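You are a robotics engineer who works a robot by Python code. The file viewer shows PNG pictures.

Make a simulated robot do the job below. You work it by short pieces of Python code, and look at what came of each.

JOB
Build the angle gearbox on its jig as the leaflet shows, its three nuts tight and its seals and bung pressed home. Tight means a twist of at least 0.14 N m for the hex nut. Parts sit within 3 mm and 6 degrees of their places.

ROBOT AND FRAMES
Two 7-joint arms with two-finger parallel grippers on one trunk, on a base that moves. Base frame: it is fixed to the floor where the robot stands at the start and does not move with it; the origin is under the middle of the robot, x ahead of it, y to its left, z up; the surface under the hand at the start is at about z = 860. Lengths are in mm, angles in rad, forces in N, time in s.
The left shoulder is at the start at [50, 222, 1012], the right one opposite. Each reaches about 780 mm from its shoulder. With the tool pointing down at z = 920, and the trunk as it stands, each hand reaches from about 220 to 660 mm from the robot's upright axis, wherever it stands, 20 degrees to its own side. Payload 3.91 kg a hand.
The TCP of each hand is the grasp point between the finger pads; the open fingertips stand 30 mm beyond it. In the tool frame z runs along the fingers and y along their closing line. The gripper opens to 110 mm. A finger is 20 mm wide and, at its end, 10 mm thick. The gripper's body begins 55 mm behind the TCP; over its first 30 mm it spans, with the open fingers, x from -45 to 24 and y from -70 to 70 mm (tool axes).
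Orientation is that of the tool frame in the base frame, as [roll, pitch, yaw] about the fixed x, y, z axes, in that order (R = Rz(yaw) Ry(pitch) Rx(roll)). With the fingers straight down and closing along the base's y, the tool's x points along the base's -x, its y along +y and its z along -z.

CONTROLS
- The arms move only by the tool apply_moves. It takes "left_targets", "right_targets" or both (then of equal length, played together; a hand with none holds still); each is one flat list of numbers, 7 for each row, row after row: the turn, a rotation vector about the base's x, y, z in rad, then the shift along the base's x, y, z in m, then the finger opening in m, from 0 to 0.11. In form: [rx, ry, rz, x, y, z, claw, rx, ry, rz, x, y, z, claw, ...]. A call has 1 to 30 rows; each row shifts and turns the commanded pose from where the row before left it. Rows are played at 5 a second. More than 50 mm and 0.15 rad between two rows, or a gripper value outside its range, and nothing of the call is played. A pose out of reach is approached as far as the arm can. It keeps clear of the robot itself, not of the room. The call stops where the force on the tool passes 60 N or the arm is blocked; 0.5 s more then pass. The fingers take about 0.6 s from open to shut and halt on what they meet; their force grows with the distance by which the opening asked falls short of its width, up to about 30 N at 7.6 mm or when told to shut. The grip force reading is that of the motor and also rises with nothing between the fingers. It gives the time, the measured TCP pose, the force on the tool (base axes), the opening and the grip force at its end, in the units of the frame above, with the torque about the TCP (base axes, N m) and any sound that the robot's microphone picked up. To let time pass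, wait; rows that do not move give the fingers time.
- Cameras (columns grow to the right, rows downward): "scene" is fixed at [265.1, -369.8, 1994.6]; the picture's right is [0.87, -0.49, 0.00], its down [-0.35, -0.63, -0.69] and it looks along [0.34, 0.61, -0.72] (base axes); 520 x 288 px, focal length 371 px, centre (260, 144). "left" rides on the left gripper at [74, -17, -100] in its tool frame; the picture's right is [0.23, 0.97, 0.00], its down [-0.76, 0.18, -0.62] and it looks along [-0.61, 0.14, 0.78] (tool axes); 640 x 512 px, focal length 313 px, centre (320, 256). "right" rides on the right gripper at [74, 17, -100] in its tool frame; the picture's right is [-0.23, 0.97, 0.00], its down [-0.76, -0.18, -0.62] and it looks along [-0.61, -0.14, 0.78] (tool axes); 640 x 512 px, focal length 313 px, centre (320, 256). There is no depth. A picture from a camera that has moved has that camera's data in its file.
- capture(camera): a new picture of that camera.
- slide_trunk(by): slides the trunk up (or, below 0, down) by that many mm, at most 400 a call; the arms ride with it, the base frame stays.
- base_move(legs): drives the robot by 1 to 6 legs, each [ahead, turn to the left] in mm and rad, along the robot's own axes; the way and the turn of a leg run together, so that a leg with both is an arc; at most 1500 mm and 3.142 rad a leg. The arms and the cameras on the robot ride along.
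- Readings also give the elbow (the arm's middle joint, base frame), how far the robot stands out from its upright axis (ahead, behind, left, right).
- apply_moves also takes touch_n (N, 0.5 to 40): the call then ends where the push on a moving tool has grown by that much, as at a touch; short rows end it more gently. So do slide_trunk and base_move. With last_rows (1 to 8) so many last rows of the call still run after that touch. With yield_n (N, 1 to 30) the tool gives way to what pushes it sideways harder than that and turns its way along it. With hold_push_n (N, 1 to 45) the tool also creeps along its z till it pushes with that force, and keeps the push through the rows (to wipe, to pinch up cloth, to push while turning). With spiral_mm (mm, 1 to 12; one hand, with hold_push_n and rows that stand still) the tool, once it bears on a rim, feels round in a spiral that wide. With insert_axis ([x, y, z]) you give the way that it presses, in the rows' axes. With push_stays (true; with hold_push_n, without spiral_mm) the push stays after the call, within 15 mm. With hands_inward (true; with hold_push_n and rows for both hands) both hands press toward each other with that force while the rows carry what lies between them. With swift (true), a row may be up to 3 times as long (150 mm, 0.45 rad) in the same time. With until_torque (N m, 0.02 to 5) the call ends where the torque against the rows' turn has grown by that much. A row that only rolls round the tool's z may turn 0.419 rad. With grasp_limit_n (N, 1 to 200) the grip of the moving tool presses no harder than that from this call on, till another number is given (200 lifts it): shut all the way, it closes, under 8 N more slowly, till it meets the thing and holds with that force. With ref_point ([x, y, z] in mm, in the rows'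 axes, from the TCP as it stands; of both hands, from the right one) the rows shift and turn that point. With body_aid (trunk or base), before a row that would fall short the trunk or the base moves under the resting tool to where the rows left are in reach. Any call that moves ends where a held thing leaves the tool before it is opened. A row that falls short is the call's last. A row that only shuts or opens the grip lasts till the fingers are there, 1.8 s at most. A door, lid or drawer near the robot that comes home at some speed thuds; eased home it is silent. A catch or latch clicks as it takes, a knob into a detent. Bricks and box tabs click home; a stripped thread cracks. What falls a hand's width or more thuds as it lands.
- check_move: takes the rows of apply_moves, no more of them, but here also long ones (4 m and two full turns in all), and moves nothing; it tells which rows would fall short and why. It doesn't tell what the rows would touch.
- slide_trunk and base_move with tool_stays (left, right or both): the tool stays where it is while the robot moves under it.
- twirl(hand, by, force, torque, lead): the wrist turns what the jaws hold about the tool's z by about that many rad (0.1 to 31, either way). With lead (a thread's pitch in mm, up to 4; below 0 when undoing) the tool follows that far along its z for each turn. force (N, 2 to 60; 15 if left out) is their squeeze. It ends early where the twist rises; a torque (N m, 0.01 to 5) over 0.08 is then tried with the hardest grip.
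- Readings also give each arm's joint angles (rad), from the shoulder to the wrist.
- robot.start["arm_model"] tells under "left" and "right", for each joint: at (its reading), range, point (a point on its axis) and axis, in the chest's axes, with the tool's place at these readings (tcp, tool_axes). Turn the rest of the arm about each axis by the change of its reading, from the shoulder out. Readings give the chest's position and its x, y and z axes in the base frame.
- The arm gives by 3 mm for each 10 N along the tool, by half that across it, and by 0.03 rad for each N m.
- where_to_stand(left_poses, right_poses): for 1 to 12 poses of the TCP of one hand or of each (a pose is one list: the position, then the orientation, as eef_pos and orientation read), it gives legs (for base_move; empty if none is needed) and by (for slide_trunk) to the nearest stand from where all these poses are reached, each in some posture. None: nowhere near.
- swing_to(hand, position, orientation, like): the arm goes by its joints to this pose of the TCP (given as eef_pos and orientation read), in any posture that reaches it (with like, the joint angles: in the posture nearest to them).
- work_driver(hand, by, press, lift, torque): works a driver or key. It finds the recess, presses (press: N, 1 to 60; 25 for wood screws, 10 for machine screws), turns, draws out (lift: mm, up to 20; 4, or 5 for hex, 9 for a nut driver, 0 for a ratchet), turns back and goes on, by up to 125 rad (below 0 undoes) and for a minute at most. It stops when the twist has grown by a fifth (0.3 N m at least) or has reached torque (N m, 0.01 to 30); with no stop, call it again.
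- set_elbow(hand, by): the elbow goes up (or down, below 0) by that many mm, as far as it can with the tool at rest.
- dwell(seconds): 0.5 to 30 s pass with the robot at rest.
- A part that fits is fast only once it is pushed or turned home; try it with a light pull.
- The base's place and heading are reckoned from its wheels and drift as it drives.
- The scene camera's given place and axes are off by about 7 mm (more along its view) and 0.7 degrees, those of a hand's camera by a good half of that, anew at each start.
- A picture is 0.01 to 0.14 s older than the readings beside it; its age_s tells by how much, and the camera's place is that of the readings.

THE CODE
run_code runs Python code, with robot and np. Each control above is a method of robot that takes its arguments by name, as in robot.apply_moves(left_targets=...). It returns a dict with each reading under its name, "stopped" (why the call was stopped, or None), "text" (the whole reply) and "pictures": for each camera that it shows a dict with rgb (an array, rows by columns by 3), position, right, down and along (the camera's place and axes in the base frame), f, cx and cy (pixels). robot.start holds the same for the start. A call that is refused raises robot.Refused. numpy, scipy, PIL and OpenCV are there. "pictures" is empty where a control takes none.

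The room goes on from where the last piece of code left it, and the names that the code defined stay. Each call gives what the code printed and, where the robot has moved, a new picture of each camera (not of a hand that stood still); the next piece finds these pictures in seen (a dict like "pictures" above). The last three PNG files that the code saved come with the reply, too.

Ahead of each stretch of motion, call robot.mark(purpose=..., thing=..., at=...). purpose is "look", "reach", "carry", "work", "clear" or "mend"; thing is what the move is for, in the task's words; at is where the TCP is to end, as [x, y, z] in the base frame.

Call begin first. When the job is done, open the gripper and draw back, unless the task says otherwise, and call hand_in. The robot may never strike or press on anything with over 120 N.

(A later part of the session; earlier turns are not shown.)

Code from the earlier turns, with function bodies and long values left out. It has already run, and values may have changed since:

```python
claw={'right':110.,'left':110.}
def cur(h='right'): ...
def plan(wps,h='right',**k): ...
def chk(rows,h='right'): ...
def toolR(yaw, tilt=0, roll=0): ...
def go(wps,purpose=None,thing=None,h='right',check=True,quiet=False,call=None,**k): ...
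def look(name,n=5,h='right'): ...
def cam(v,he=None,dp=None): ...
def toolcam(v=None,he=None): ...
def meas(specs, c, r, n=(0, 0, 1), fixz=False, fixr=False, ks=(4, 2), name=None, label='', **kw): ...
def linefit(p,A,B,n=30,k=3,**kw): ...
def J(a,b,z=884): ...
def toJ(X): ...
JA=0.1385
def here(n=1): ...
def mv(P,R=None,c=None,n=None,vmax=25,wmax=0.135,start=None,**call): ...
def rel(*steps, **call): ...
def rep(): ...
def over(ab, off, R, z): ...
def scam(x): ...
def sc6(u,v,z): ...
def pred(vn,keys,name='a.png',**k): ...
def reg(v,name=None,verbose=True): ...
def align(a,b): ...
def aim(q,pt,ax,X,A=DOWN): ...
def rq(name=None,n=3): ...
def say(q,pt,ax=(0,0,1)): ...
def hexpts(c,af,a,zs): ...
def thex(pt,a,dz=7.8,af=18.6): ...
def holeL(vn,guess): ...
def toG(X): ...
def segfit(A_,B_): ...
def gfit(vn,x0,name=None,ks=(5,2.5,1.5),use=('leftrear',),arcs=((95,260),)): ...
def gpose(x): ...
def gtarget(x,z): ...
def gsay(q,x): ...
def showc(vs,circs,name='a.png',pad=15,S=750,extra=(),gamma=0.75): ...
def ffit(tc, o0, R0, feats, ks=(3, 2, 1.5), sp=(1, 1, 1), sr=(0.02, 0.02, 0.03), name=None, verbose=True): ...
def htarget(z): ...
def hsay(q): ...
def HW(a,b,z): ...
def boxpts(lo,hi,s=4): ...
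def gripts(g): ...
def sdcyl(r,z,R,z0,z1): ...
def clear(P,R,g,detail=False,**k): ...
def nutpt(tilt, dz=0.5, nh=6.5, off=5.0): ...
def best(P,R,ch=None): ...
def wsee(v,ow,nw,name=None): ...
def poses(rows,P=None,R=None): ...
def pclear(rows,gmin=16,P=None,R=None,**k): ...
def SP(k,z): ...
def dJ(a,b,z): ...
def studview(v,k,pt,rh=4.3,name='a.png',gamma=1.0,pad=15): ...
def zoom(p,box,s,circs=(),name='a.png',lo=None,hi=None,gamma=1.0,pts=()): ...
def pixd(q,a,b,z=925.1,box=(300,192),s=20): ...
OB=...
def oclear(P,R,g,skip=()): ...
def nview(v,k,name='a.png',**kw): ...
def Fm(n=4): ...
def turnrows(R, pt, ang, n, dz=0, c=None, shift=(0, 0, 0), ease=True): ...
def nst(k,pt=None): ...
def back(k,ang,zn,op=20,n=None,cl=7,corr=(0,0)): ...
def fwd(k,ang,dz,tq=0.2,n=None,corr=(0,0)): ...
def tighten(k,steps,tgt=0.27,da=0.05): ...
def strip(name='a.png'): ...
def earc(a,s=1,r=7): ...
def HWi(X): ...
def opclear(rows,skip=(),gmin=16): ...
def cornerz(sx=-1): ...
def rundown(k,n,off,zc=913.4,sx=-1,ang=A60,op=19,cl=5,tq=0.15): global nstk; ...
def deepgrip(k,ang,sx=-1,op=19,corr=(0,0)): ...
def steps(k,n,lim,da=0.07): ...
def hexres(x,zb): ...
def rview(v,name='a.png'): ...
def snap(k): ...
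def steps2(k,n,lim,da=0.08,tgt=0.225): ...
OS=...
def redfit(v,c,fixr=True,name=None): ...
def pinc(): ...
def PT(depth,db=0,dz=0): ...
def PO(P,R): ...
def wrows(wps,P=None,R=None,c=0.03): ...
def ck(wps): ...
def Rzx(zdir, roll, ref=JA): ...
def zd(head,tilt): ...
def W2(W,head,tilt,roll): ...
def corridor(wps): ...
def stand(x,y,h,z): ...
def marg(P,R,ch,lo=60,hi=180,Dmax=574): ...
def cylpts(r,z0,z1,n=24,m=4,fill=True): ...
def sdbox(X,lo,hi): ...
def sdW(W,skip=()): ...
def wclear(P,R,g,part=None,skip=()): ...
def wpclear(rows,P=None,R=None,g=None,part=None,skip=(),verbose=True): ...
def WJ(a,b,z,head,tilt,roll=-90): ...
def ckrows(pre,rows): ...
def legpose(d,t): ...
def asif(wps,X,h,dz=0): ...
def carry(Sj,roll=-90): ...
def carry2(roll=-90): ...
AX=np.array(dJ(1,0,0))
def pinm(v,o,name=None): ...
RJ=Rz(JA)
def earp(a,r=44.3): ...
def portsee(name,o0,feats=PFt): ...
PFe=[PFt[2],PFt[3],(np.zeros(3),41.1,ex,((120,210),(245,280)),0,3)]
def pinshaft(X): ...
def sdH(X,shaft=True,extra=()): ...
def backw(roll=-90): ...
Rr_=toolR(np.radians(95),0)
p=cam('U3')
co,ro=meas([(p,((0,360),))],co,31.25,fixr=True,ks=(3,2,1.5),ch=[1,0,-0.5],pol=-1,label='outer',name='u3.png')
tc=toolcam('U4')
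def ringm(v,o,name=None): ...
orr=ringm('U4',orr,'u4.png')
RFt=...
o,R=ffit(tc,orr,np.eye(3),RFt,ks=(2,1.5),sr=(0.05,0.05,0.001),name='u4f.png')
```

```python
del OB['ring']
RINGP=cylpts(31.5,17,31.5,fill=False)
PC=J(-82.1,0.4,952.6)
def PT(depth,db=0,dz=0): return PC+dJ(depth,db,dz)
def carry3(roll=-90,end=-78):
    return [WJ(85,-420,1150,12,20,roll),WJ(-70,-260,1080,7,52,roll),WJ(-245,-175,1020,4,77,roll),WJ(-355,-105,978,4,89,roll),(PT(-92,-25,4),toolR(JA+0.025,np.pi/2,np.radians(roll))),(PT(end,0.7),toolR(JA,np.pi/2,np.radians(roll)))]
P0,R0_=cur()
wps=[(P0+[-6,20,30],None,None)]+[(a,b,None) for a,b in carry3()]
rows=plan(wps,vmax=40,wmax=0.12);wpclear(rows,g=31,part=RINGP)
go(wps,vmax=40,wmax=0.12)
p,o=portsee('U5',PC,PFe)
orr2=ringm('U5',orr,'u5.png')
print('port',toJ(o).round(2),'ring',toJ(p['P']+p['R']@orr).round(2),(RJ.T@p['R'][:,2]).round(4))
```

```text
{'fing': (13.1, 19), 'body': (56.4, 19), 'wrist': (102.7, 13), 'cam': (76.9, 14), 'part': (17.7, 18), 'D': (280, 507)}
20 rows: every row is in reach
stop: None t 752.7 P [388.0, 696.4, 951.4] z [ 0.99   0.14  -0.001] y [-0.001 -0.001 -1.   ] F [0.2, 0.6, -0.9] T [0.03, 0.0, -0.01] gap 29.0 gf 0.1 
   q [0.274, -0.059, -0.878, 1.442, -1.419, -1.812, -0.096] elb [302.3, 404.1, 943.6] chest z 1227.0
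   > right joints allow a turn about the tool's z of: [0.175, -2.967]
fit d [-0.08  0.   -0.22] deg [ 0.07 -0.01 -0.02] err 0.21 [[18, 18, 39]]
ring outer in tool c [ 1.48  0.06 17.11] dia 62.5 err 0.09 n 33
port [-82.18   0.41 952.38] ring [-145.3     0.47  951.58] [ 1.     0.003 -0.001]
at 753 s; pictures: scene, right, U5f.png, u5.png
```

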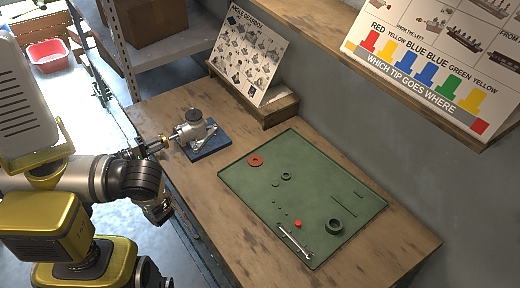

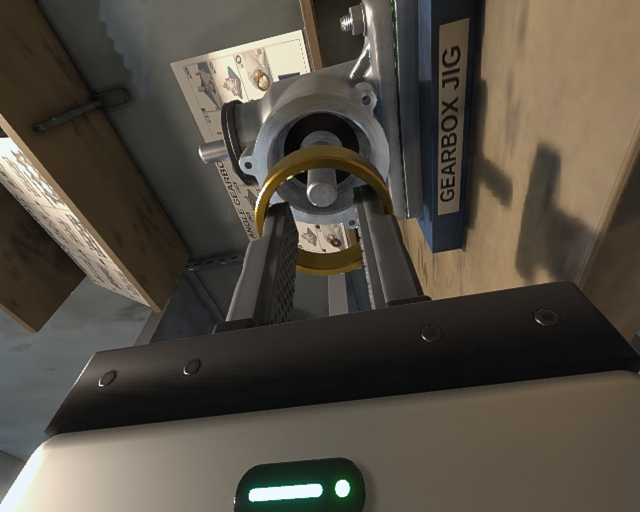

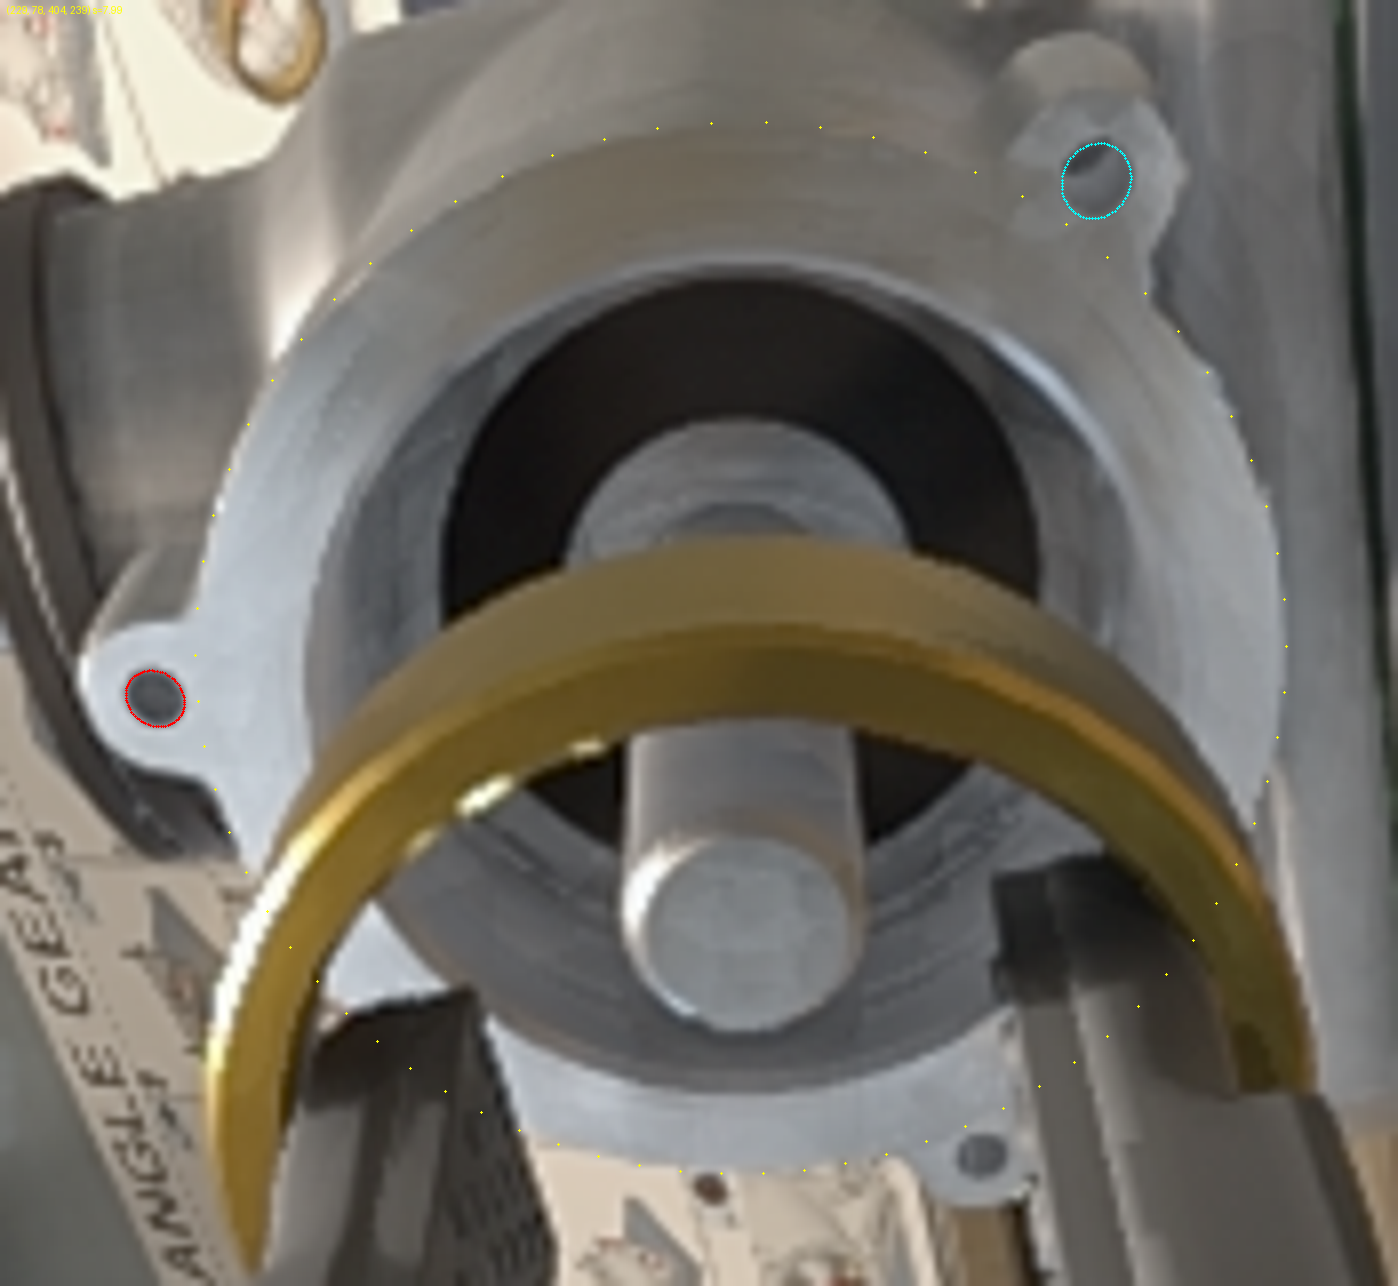

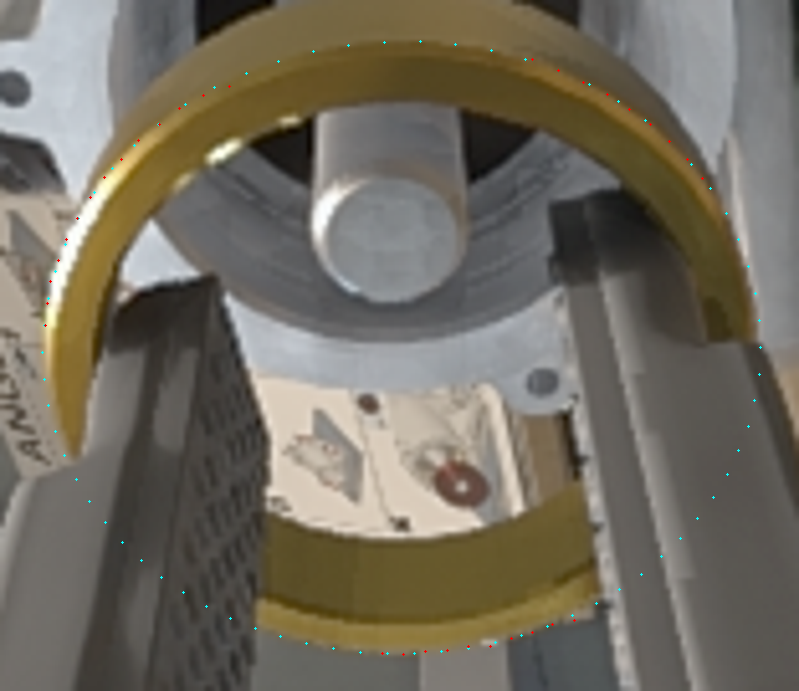

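```python
print(claw)
q=rel(dJ(6,0,0.4)+(41,),dJ(12,0,0.4),dJ(12,0,0.1),dJ(10,0,0),dJ(5,0,0),(0,0,0.01))
p,o=portsee('U6',PC,PFe)
orr2=ringm('U6',orr,'u6.png')
print('port',toJ(o).round(2),'ring',toJ(p['P']+p['R']@orr2).round(2),(RJ.T@p['R'][:,2]).round(4))
```

```text
{'right': 37.0, 'left': 110.0}
  now [434.38 703.03 952.08] J [-115.91    1.66  952.08] z [ 0.99   0.142 -0.003] F [0.1, 0.5, -2.2] T [0.02, 0.06, 0.01] gap 29.1 gf 0.0 None
fit d [0.48 0.26 0.04] deg [ 0.03 -0.02 -0.02] err 0.27 [[18, 17, 41]]
ring outer in tool c [ 1.53  0.06 17.06] dia 62.5 err 0.11 n 38
port [-81.59   0.59 952.64] ring [-98.96   0.21 952.  ] [ 1.     0.004 -0.003]
at 757 s; pictures: scene, right, U6f.png, u6.png
```

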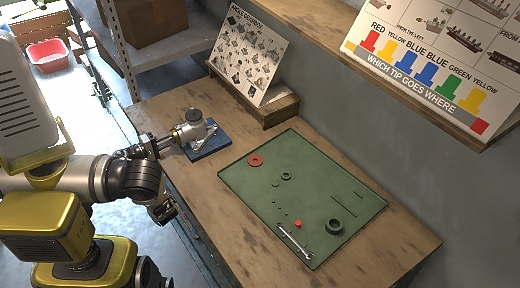

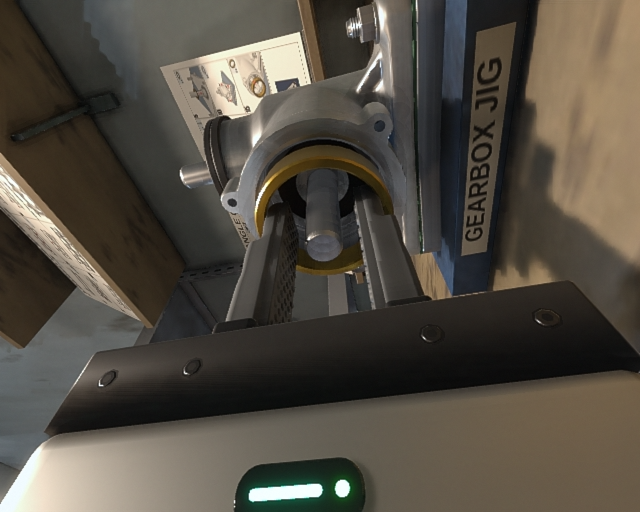

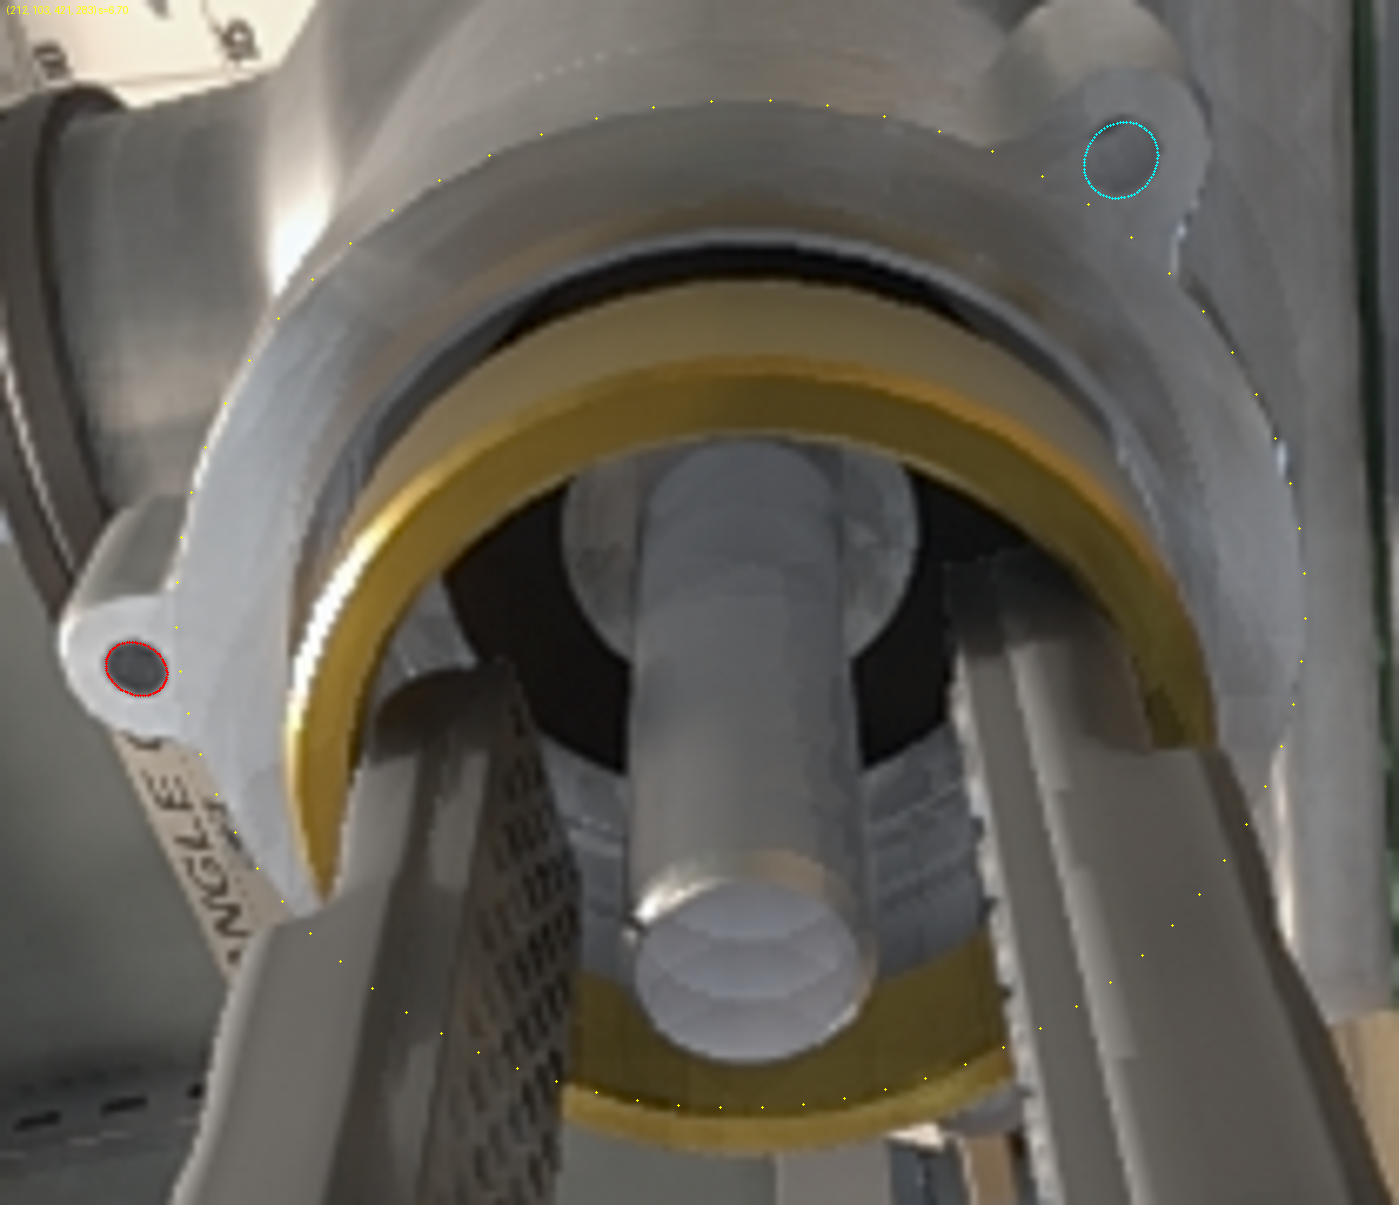

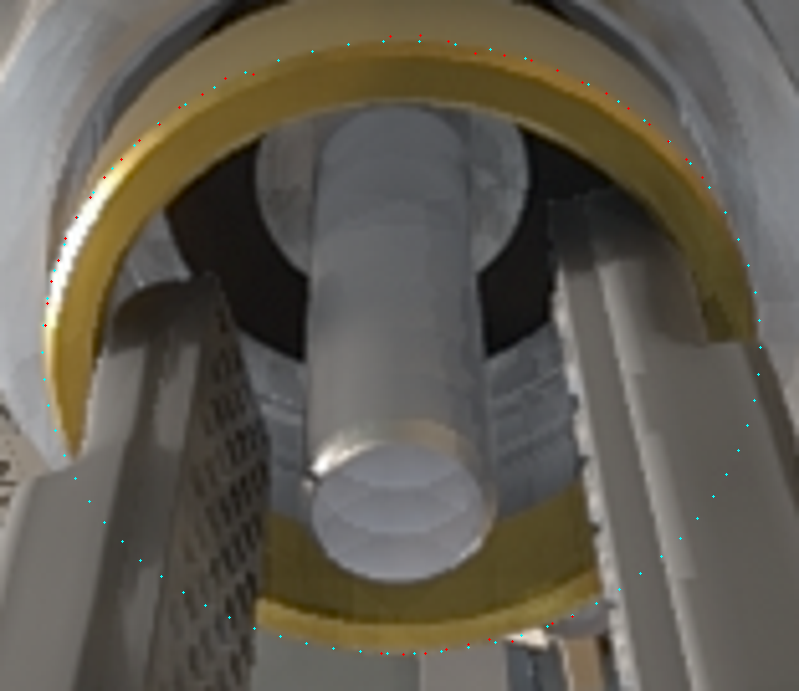

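```python
q=rel(dJ(2,0.1,0.6),dJ(2,0,0.1),dJ(2.5,0,0),*[dJ(3,0,0)]*5,*[dJ(1.5,0,0)]*7,touch_n=7)
p,o=portsee('U7',PC,PFe)
print('port',toJ(o).round(2),'ring top depth',(toJ(p['P']+p['R']@orr2)-toJ(o)).round(2),(RJ.T@p['R'][:,2]).round(4))
zoom(p,(200,110,440,310),5.5,circs=[(p['P']+p['R']@orr2,31.25,AX),(p['P']+p['R']@orr2,26.9,AX)],name='u7.png',gamma=0.8)
```

```text
now [461.4  706.74 953.38] J [-88.64   1.6  953.38] z [ 0.99   0.141 -0.002] F [-0.5, -1.4, -1.4] T [0.02, -0.01, -0.03] gap 29.1 gf 0.0 stopped in row 15 (right hand): the force on the tool changed by as much as was asked; the commanded pose now lies on the row's line, as far along as the tool got
fit d [0.81 1.   0.78] deg [ 0.1 -0.2 -0. ] err 0.39 [[18, 18, 42]]
port [-81.16   1.28 953.38] ring top depth [ 9.62 -1.18 -0.09] [ 1.     0.003 -0.002]
at 764 s; pictures: scene, right, U7f.png, u7.png
```

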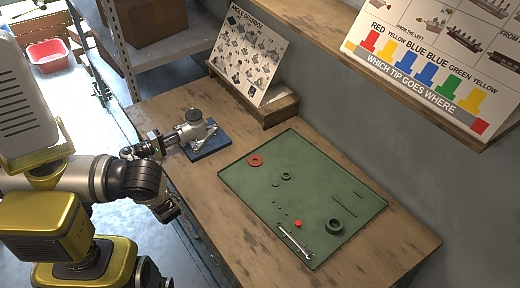

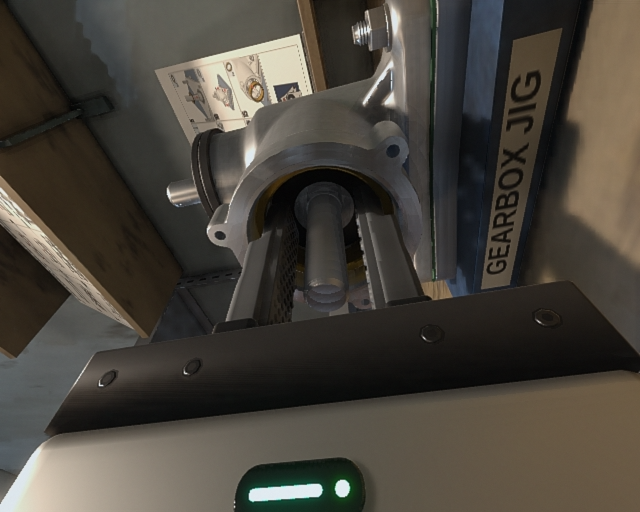

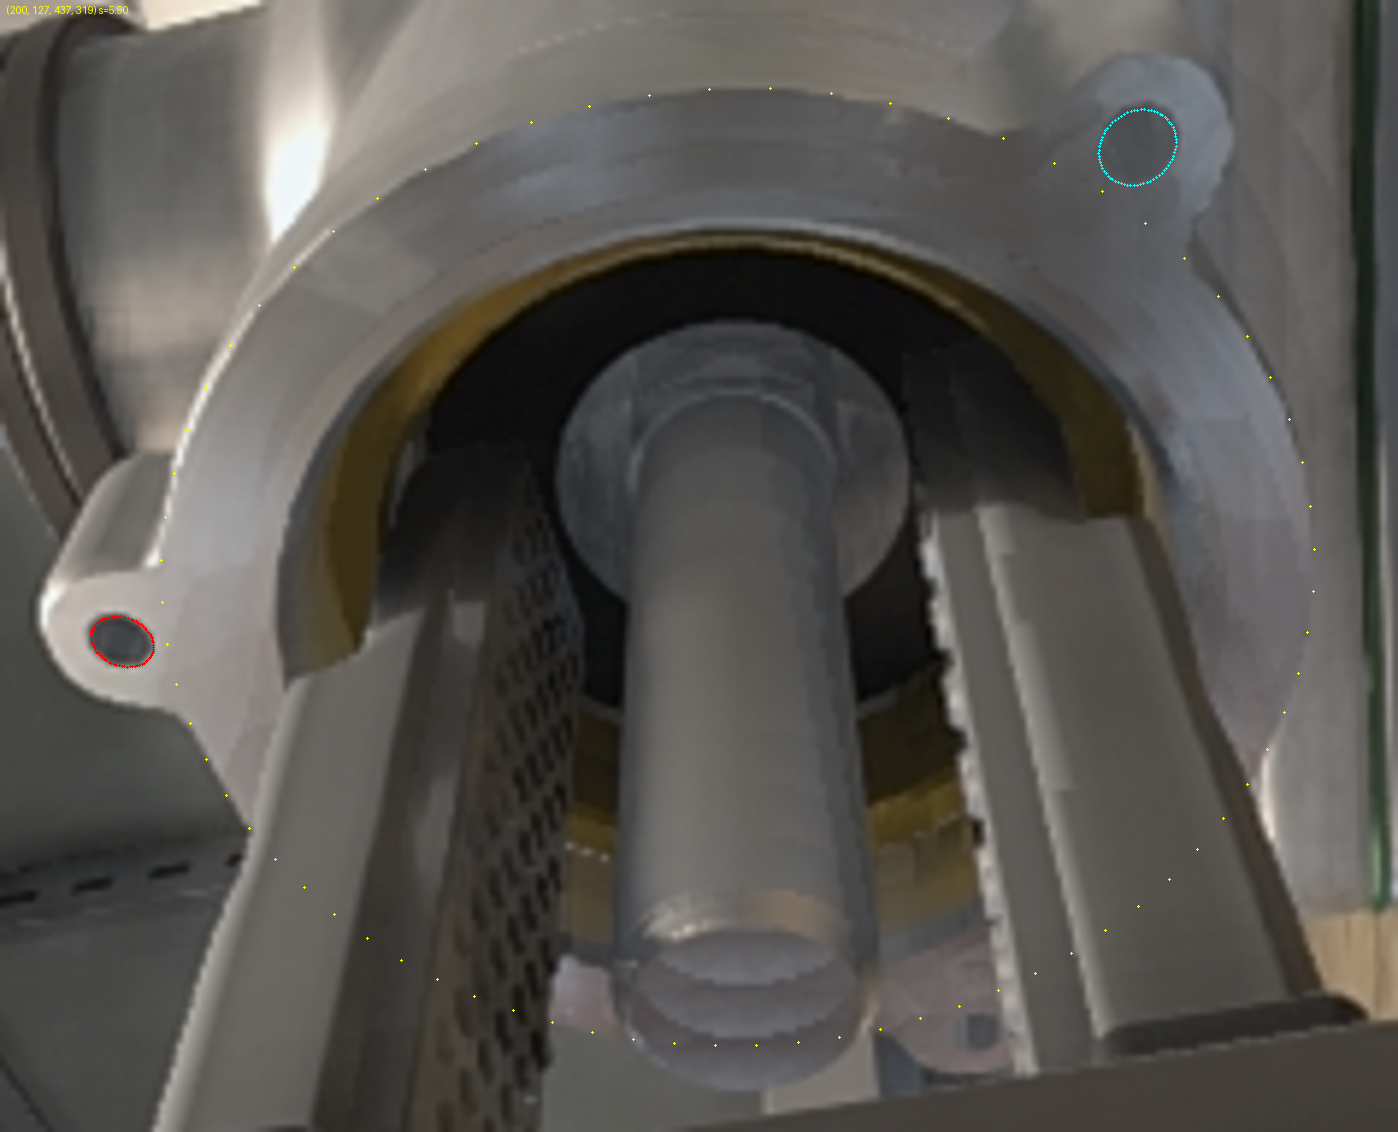

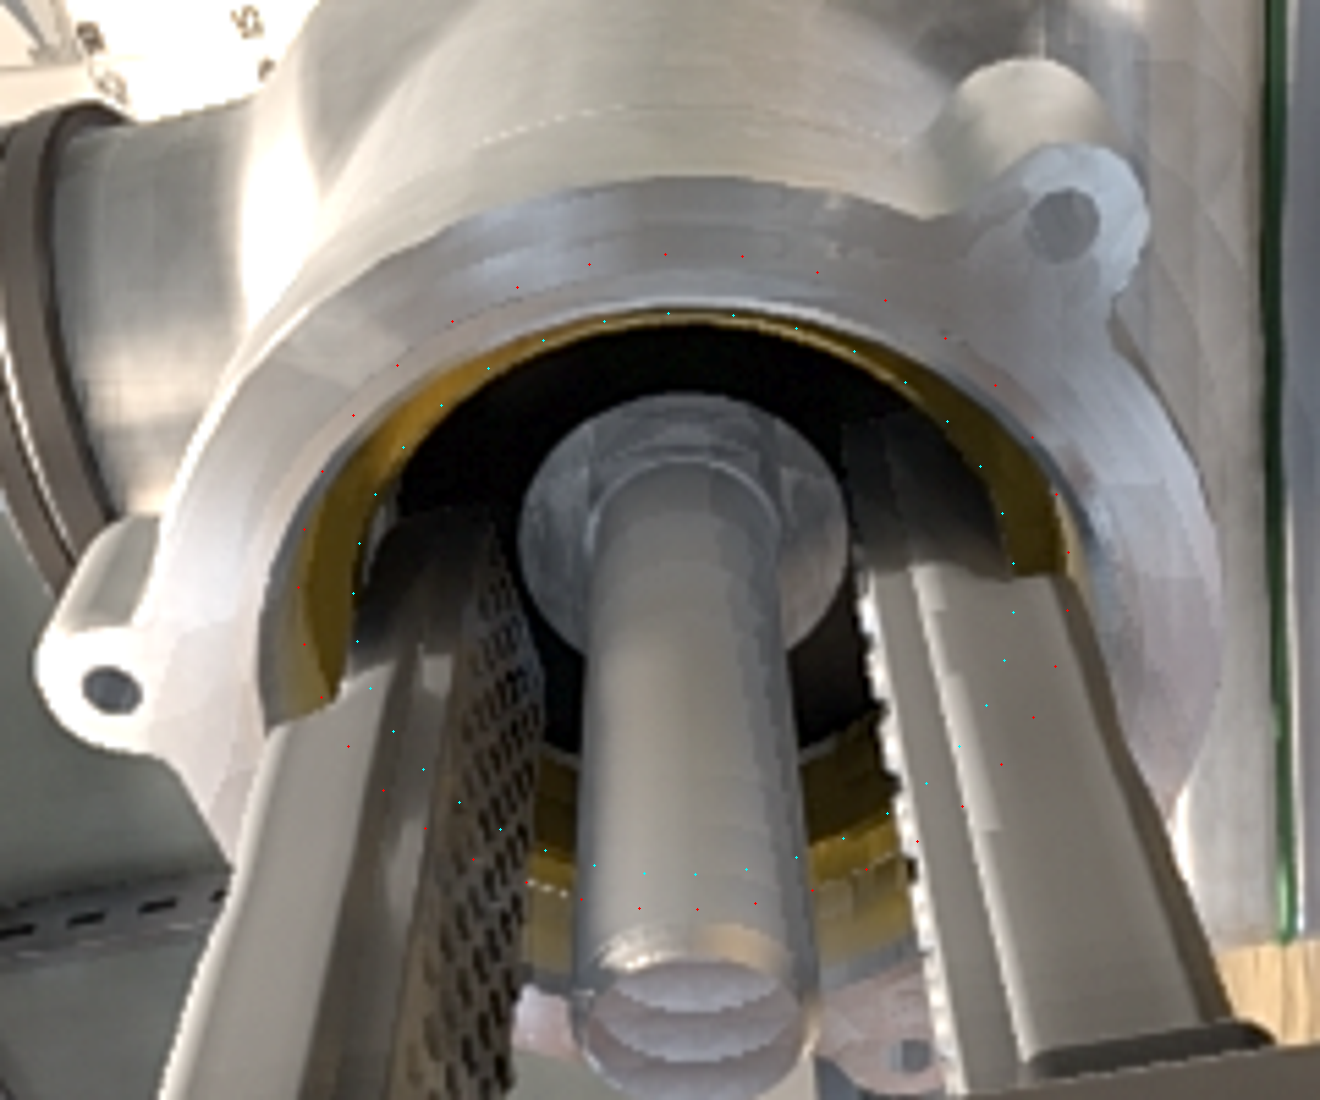

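```python
robot.mark(purpose='work',thing='brass ring',at=[462.,706.8,953.3])
q=rel(*[dJ(1.4,0,0)]*5,touch_n=14)
p,o=portsee('U8',PC,PFe)
print('port',toJ(o).round(2),'ring top depth',(toJ(p['P']+p['R']@orr2)-toJ(o)).round(2),(RJ.T@p['R'][:,2]).round(4))
```

```text
now [461.31 706.1  952.78] J [-88.82   0.99 952.78] z [0.99  0.14  0.001] F [-13.6, -3.2, -3.6] T [0.02, -0.14, -0.27] gap 29.1 gf 0.1 None
fit d [0.65 0.27 0.11] deg [ 0.17 -0.29 -0.01] err 0.31 [[18, 18, 42]]
port [-81.42   0.57 952.71] ring top depth [ 9.71 -1.11  0.04] [1.    0.002 0.001]
at 766 s; pictures: scene, U8f.png
```

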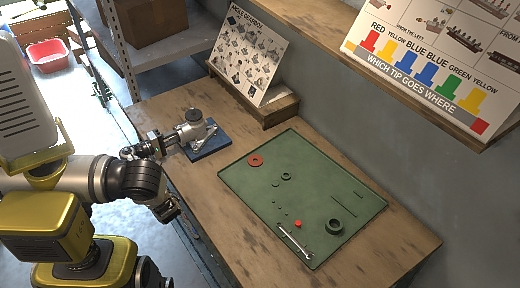

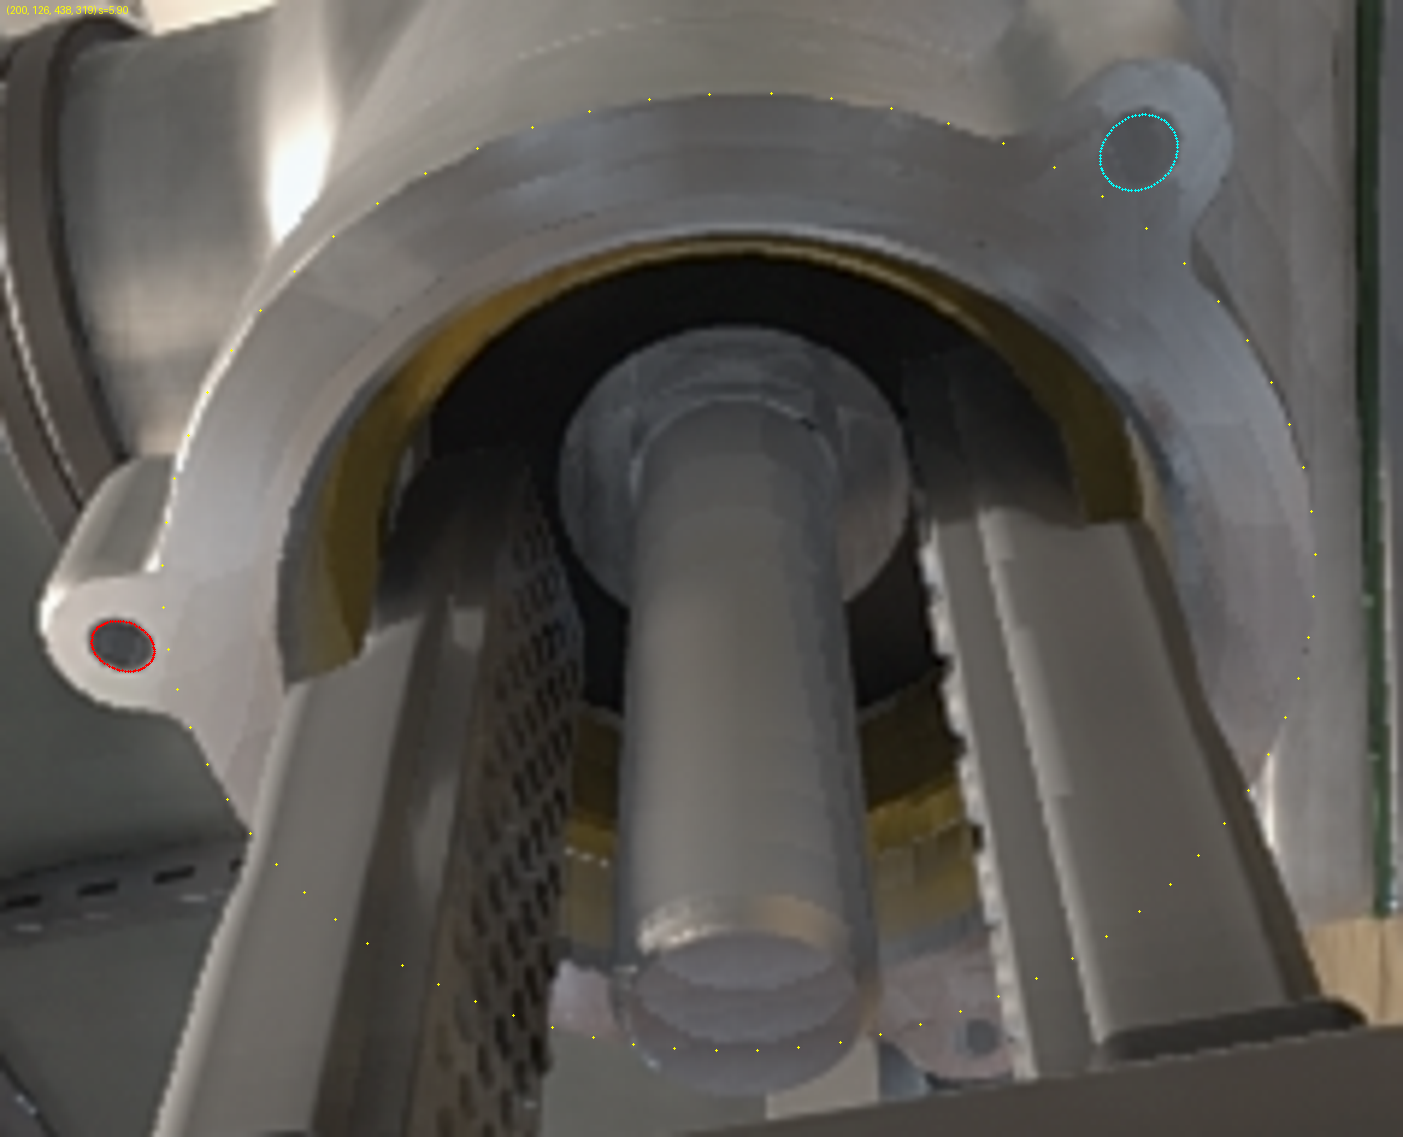

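```python
robot.mark(purpose='clear',thing='brass ring',at=[float(x) for x in PT(-75)])
q=rel(dJ(-5.5,0.2,0),(0,0,0,22),(0,0,0,22),dJ(-4,0,0),dJ(-10,0,0),dJ(-18,0,0),dJ(-20,0,0),dJ(-12,0,0),dJ(-4,0,0))
p,o=portsee('U9',PC,PFe)
c,r=meas([(p,((-80,80),))],o+AX*10,26.9,AX,fixr=True,ks=(3,1.5),label='ring inner far');print(toJ(c)-toJ(o))
zoom(p,(225,70,410,260),6,circs=[(o+AX*10,26.9,AX),(o+AX*10,31,AX),(o+AX*24,26.9,AX),(o+AX*24.5,14.7,AX)],name='u9.png',gamma=0.8)
```

```text
now [396.22 696.89 954.23] J [-154.56    0.85  954.23] z [0.99  0.141 0.001] F [-1.4, -0.1, -0.3] T [0.02, -0.01, -0.01] gap 22.4 gf 0.0 None
fit d [0.9  0.14 1.25] deg [ 0.09 -0.01 -0.02] err 0.25 [[18, 17, 41]]
ring inner far c [484.85 711.7  953.26] dia 53.8 err 0.14 n 30
[16.46   2.866 -0.586]
at 768 s; pictures: scene, right, U9f.png, u9.png
```

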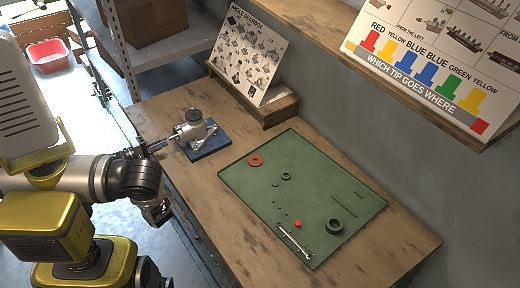

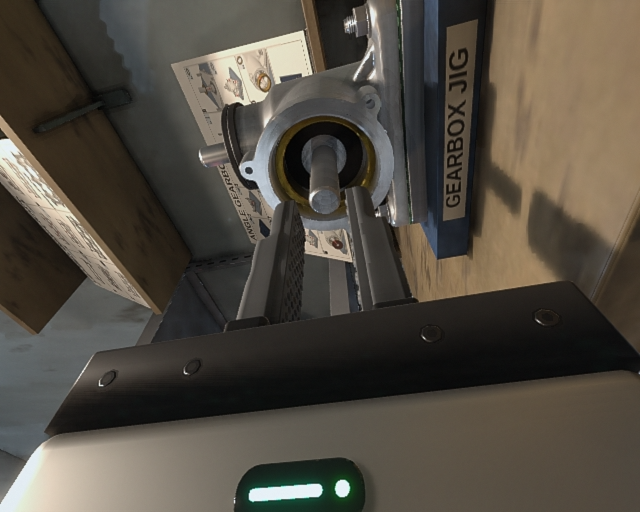

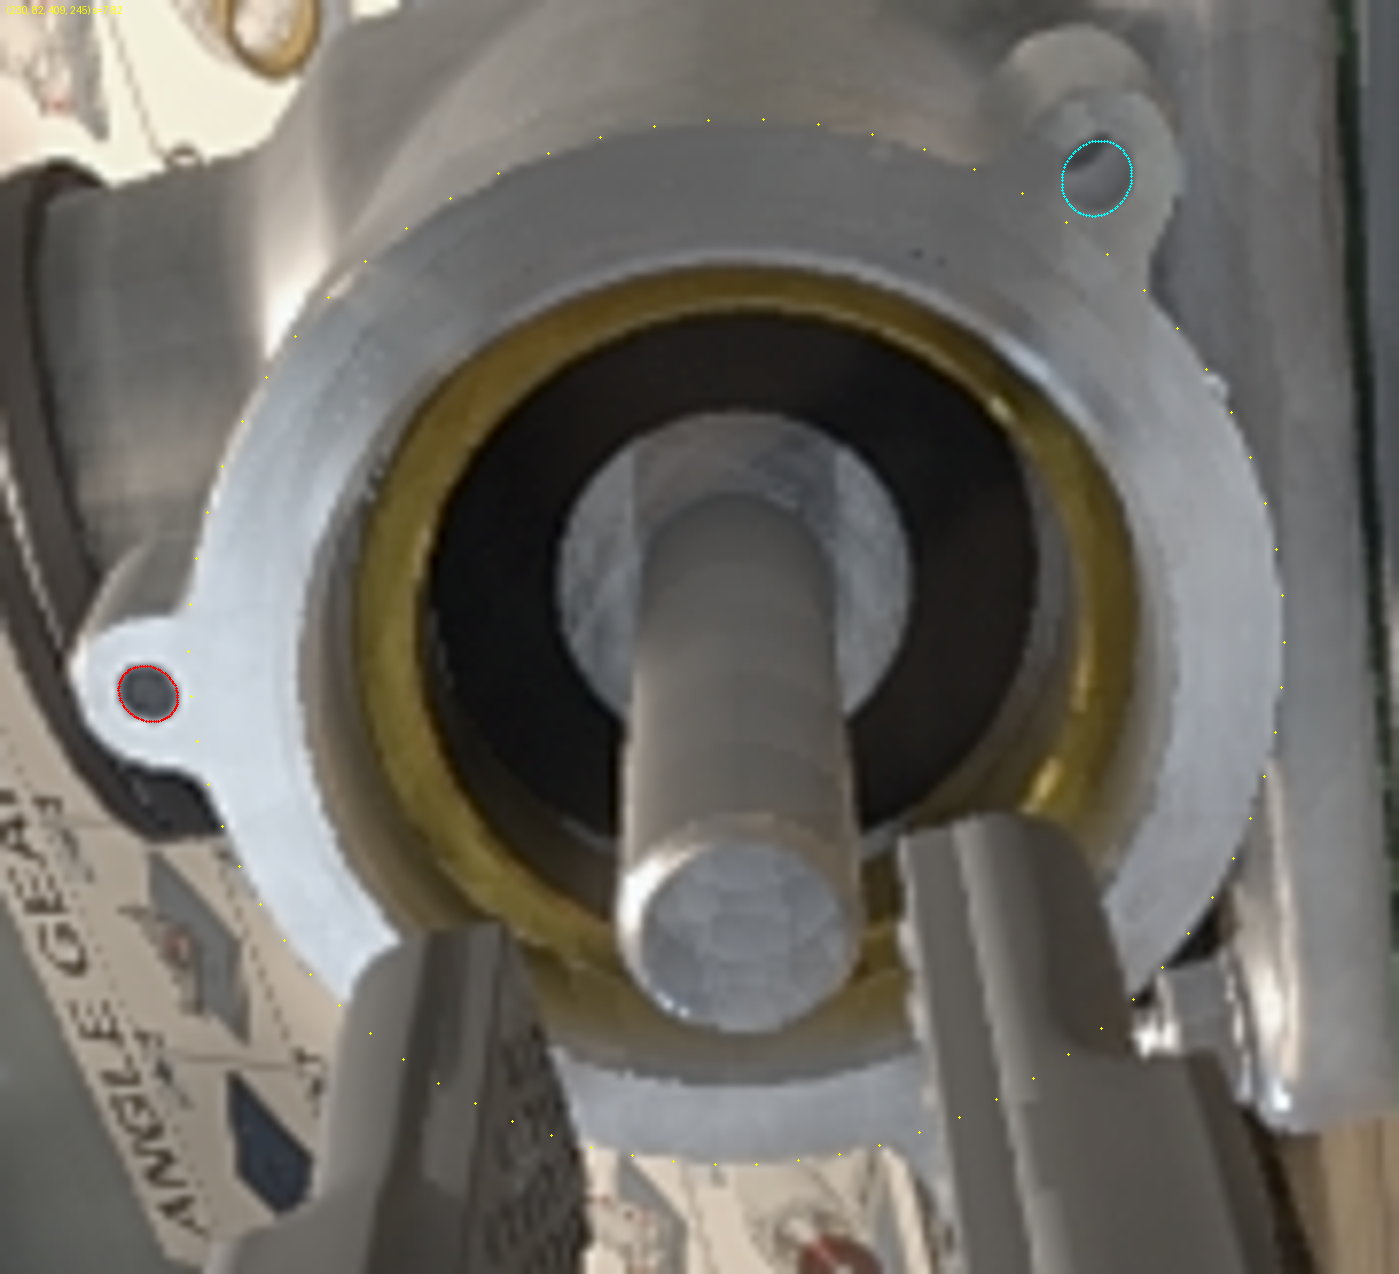

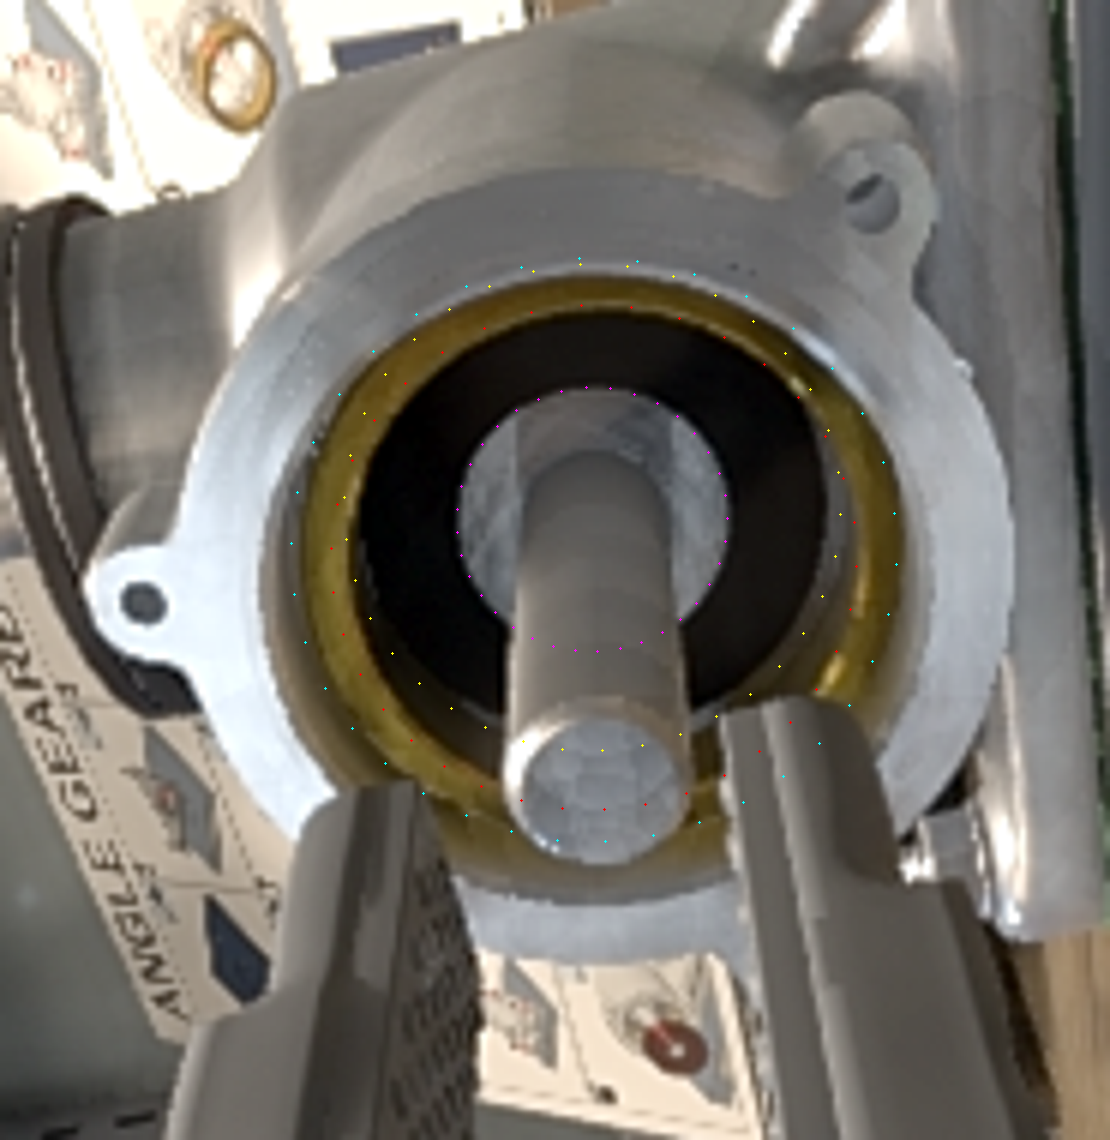

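```python
Ro=toolR(np.radians(101),0)
b=backw()
wps=[(b[0][0],b[0][1],26),(b[1][0],b[1][1],35),(b[2][0],b[2][1],50),WJ(-70,-240,1095,6,48)+(65,),WJ(90,-228,1135,5,14)+(73,),([OS[0],OS[1],935],Ro,73),([OS[0],OS[1],917],Ro,73)]
rows=plan(wps);m=wpclear(rows);chk(rows)
assert min(v[0] for k,v in m.items() if k!='D')>8
robot.mark(purpose='reach',thing='orange seal',at=[float(OS[0]),float(OS[1]),896.5])
go(wps)
look('O1');p=cam('O1');print(p['P'],p['R'][:,2])
c,r=meas([(p,((0,360),))],OS,31.65,fixz=True,ks=(3,1.5),label='seal',name='o1.png')
c2,r2=meas([(p,((0,360),))],c,8.3,fixz=True,ks=(3,1.5),label='bore')
```

```text
{'fing': (8.9, 0), 'body': (56.5, 0), 'wrist': (105.0, 5), 'cam': (79.1, 4), 'D': (276, 492)}
17 rows: every row is in reach
17 rows: every row is in reach
stop: None t 772.0 P [719.0, 514.1, 915.3] z [-0.004 -0.007 -1.   ] y [-0.981 -0.195  0.006] F [-0.4, -0.2, 0.2] T [0.01, 0.01, 0.01] gap 73.6 gf 0.0 
   q [0.489, 0.681, 0.103, 1.283, 0.557, -1.888, -0.972] elb [515.4, 321.7, 1034.0] chest z 1227.6
   > right joints allow a turn about the tool's z of: [4.887, -2.269]
[718.32  514.344 915.297] [-0.004 -0.007 -1.   ]
seal c [719.47 514.32 873.13] dia 62.74 err 0.16 n 88
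bore c [719.03 514.32 873.13] dia 17.47 err 0.18 n 73
at 772 s; pictures: scene, right, o1.png
```

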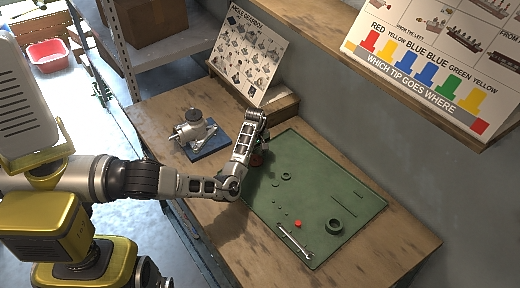

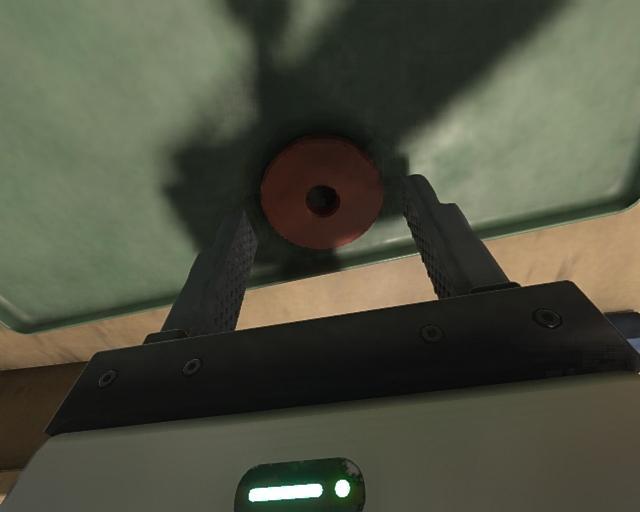

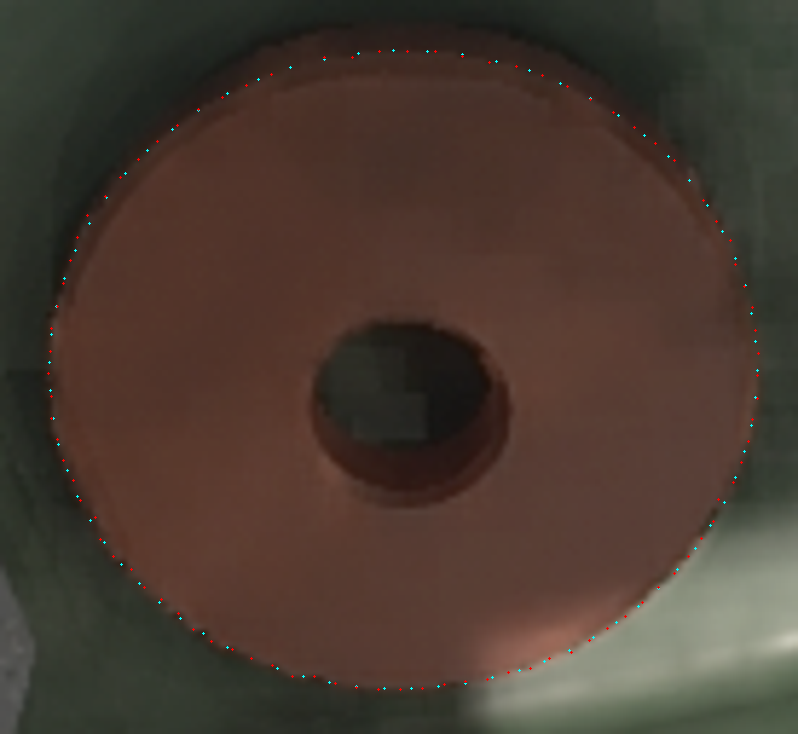

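```python
q=mv([719.3,514.4,896.4],Ro,73,vmax=12,touch_n=5)
look('O2');p=cam('O2')
def osm(v,o,name=None):
    tc=toolcam(v)
    c,_=meas([(tc,((-180,180),))],np.array(o),31.37,fixr=True,ks=(2.5,1.5),label='seal in tool',name=name);return c
oo=osm('O2',p['R'].T@(c-p['P']),'o2.png')
```

```text
now [720.17 513.69 897.42] J [ 141.01 -225.32  897.42] z [ 0.005  0.002 -1.   ] F [0.4, -0.3, 0.2] T [-0.02, 0.01, -0.04] gap 73.6 None
seal in tool c [-0.49 -0.27 24.11] dia 62.74 err 0.29 n 81
at 773 s; pictures: scene, right, o2.png
```

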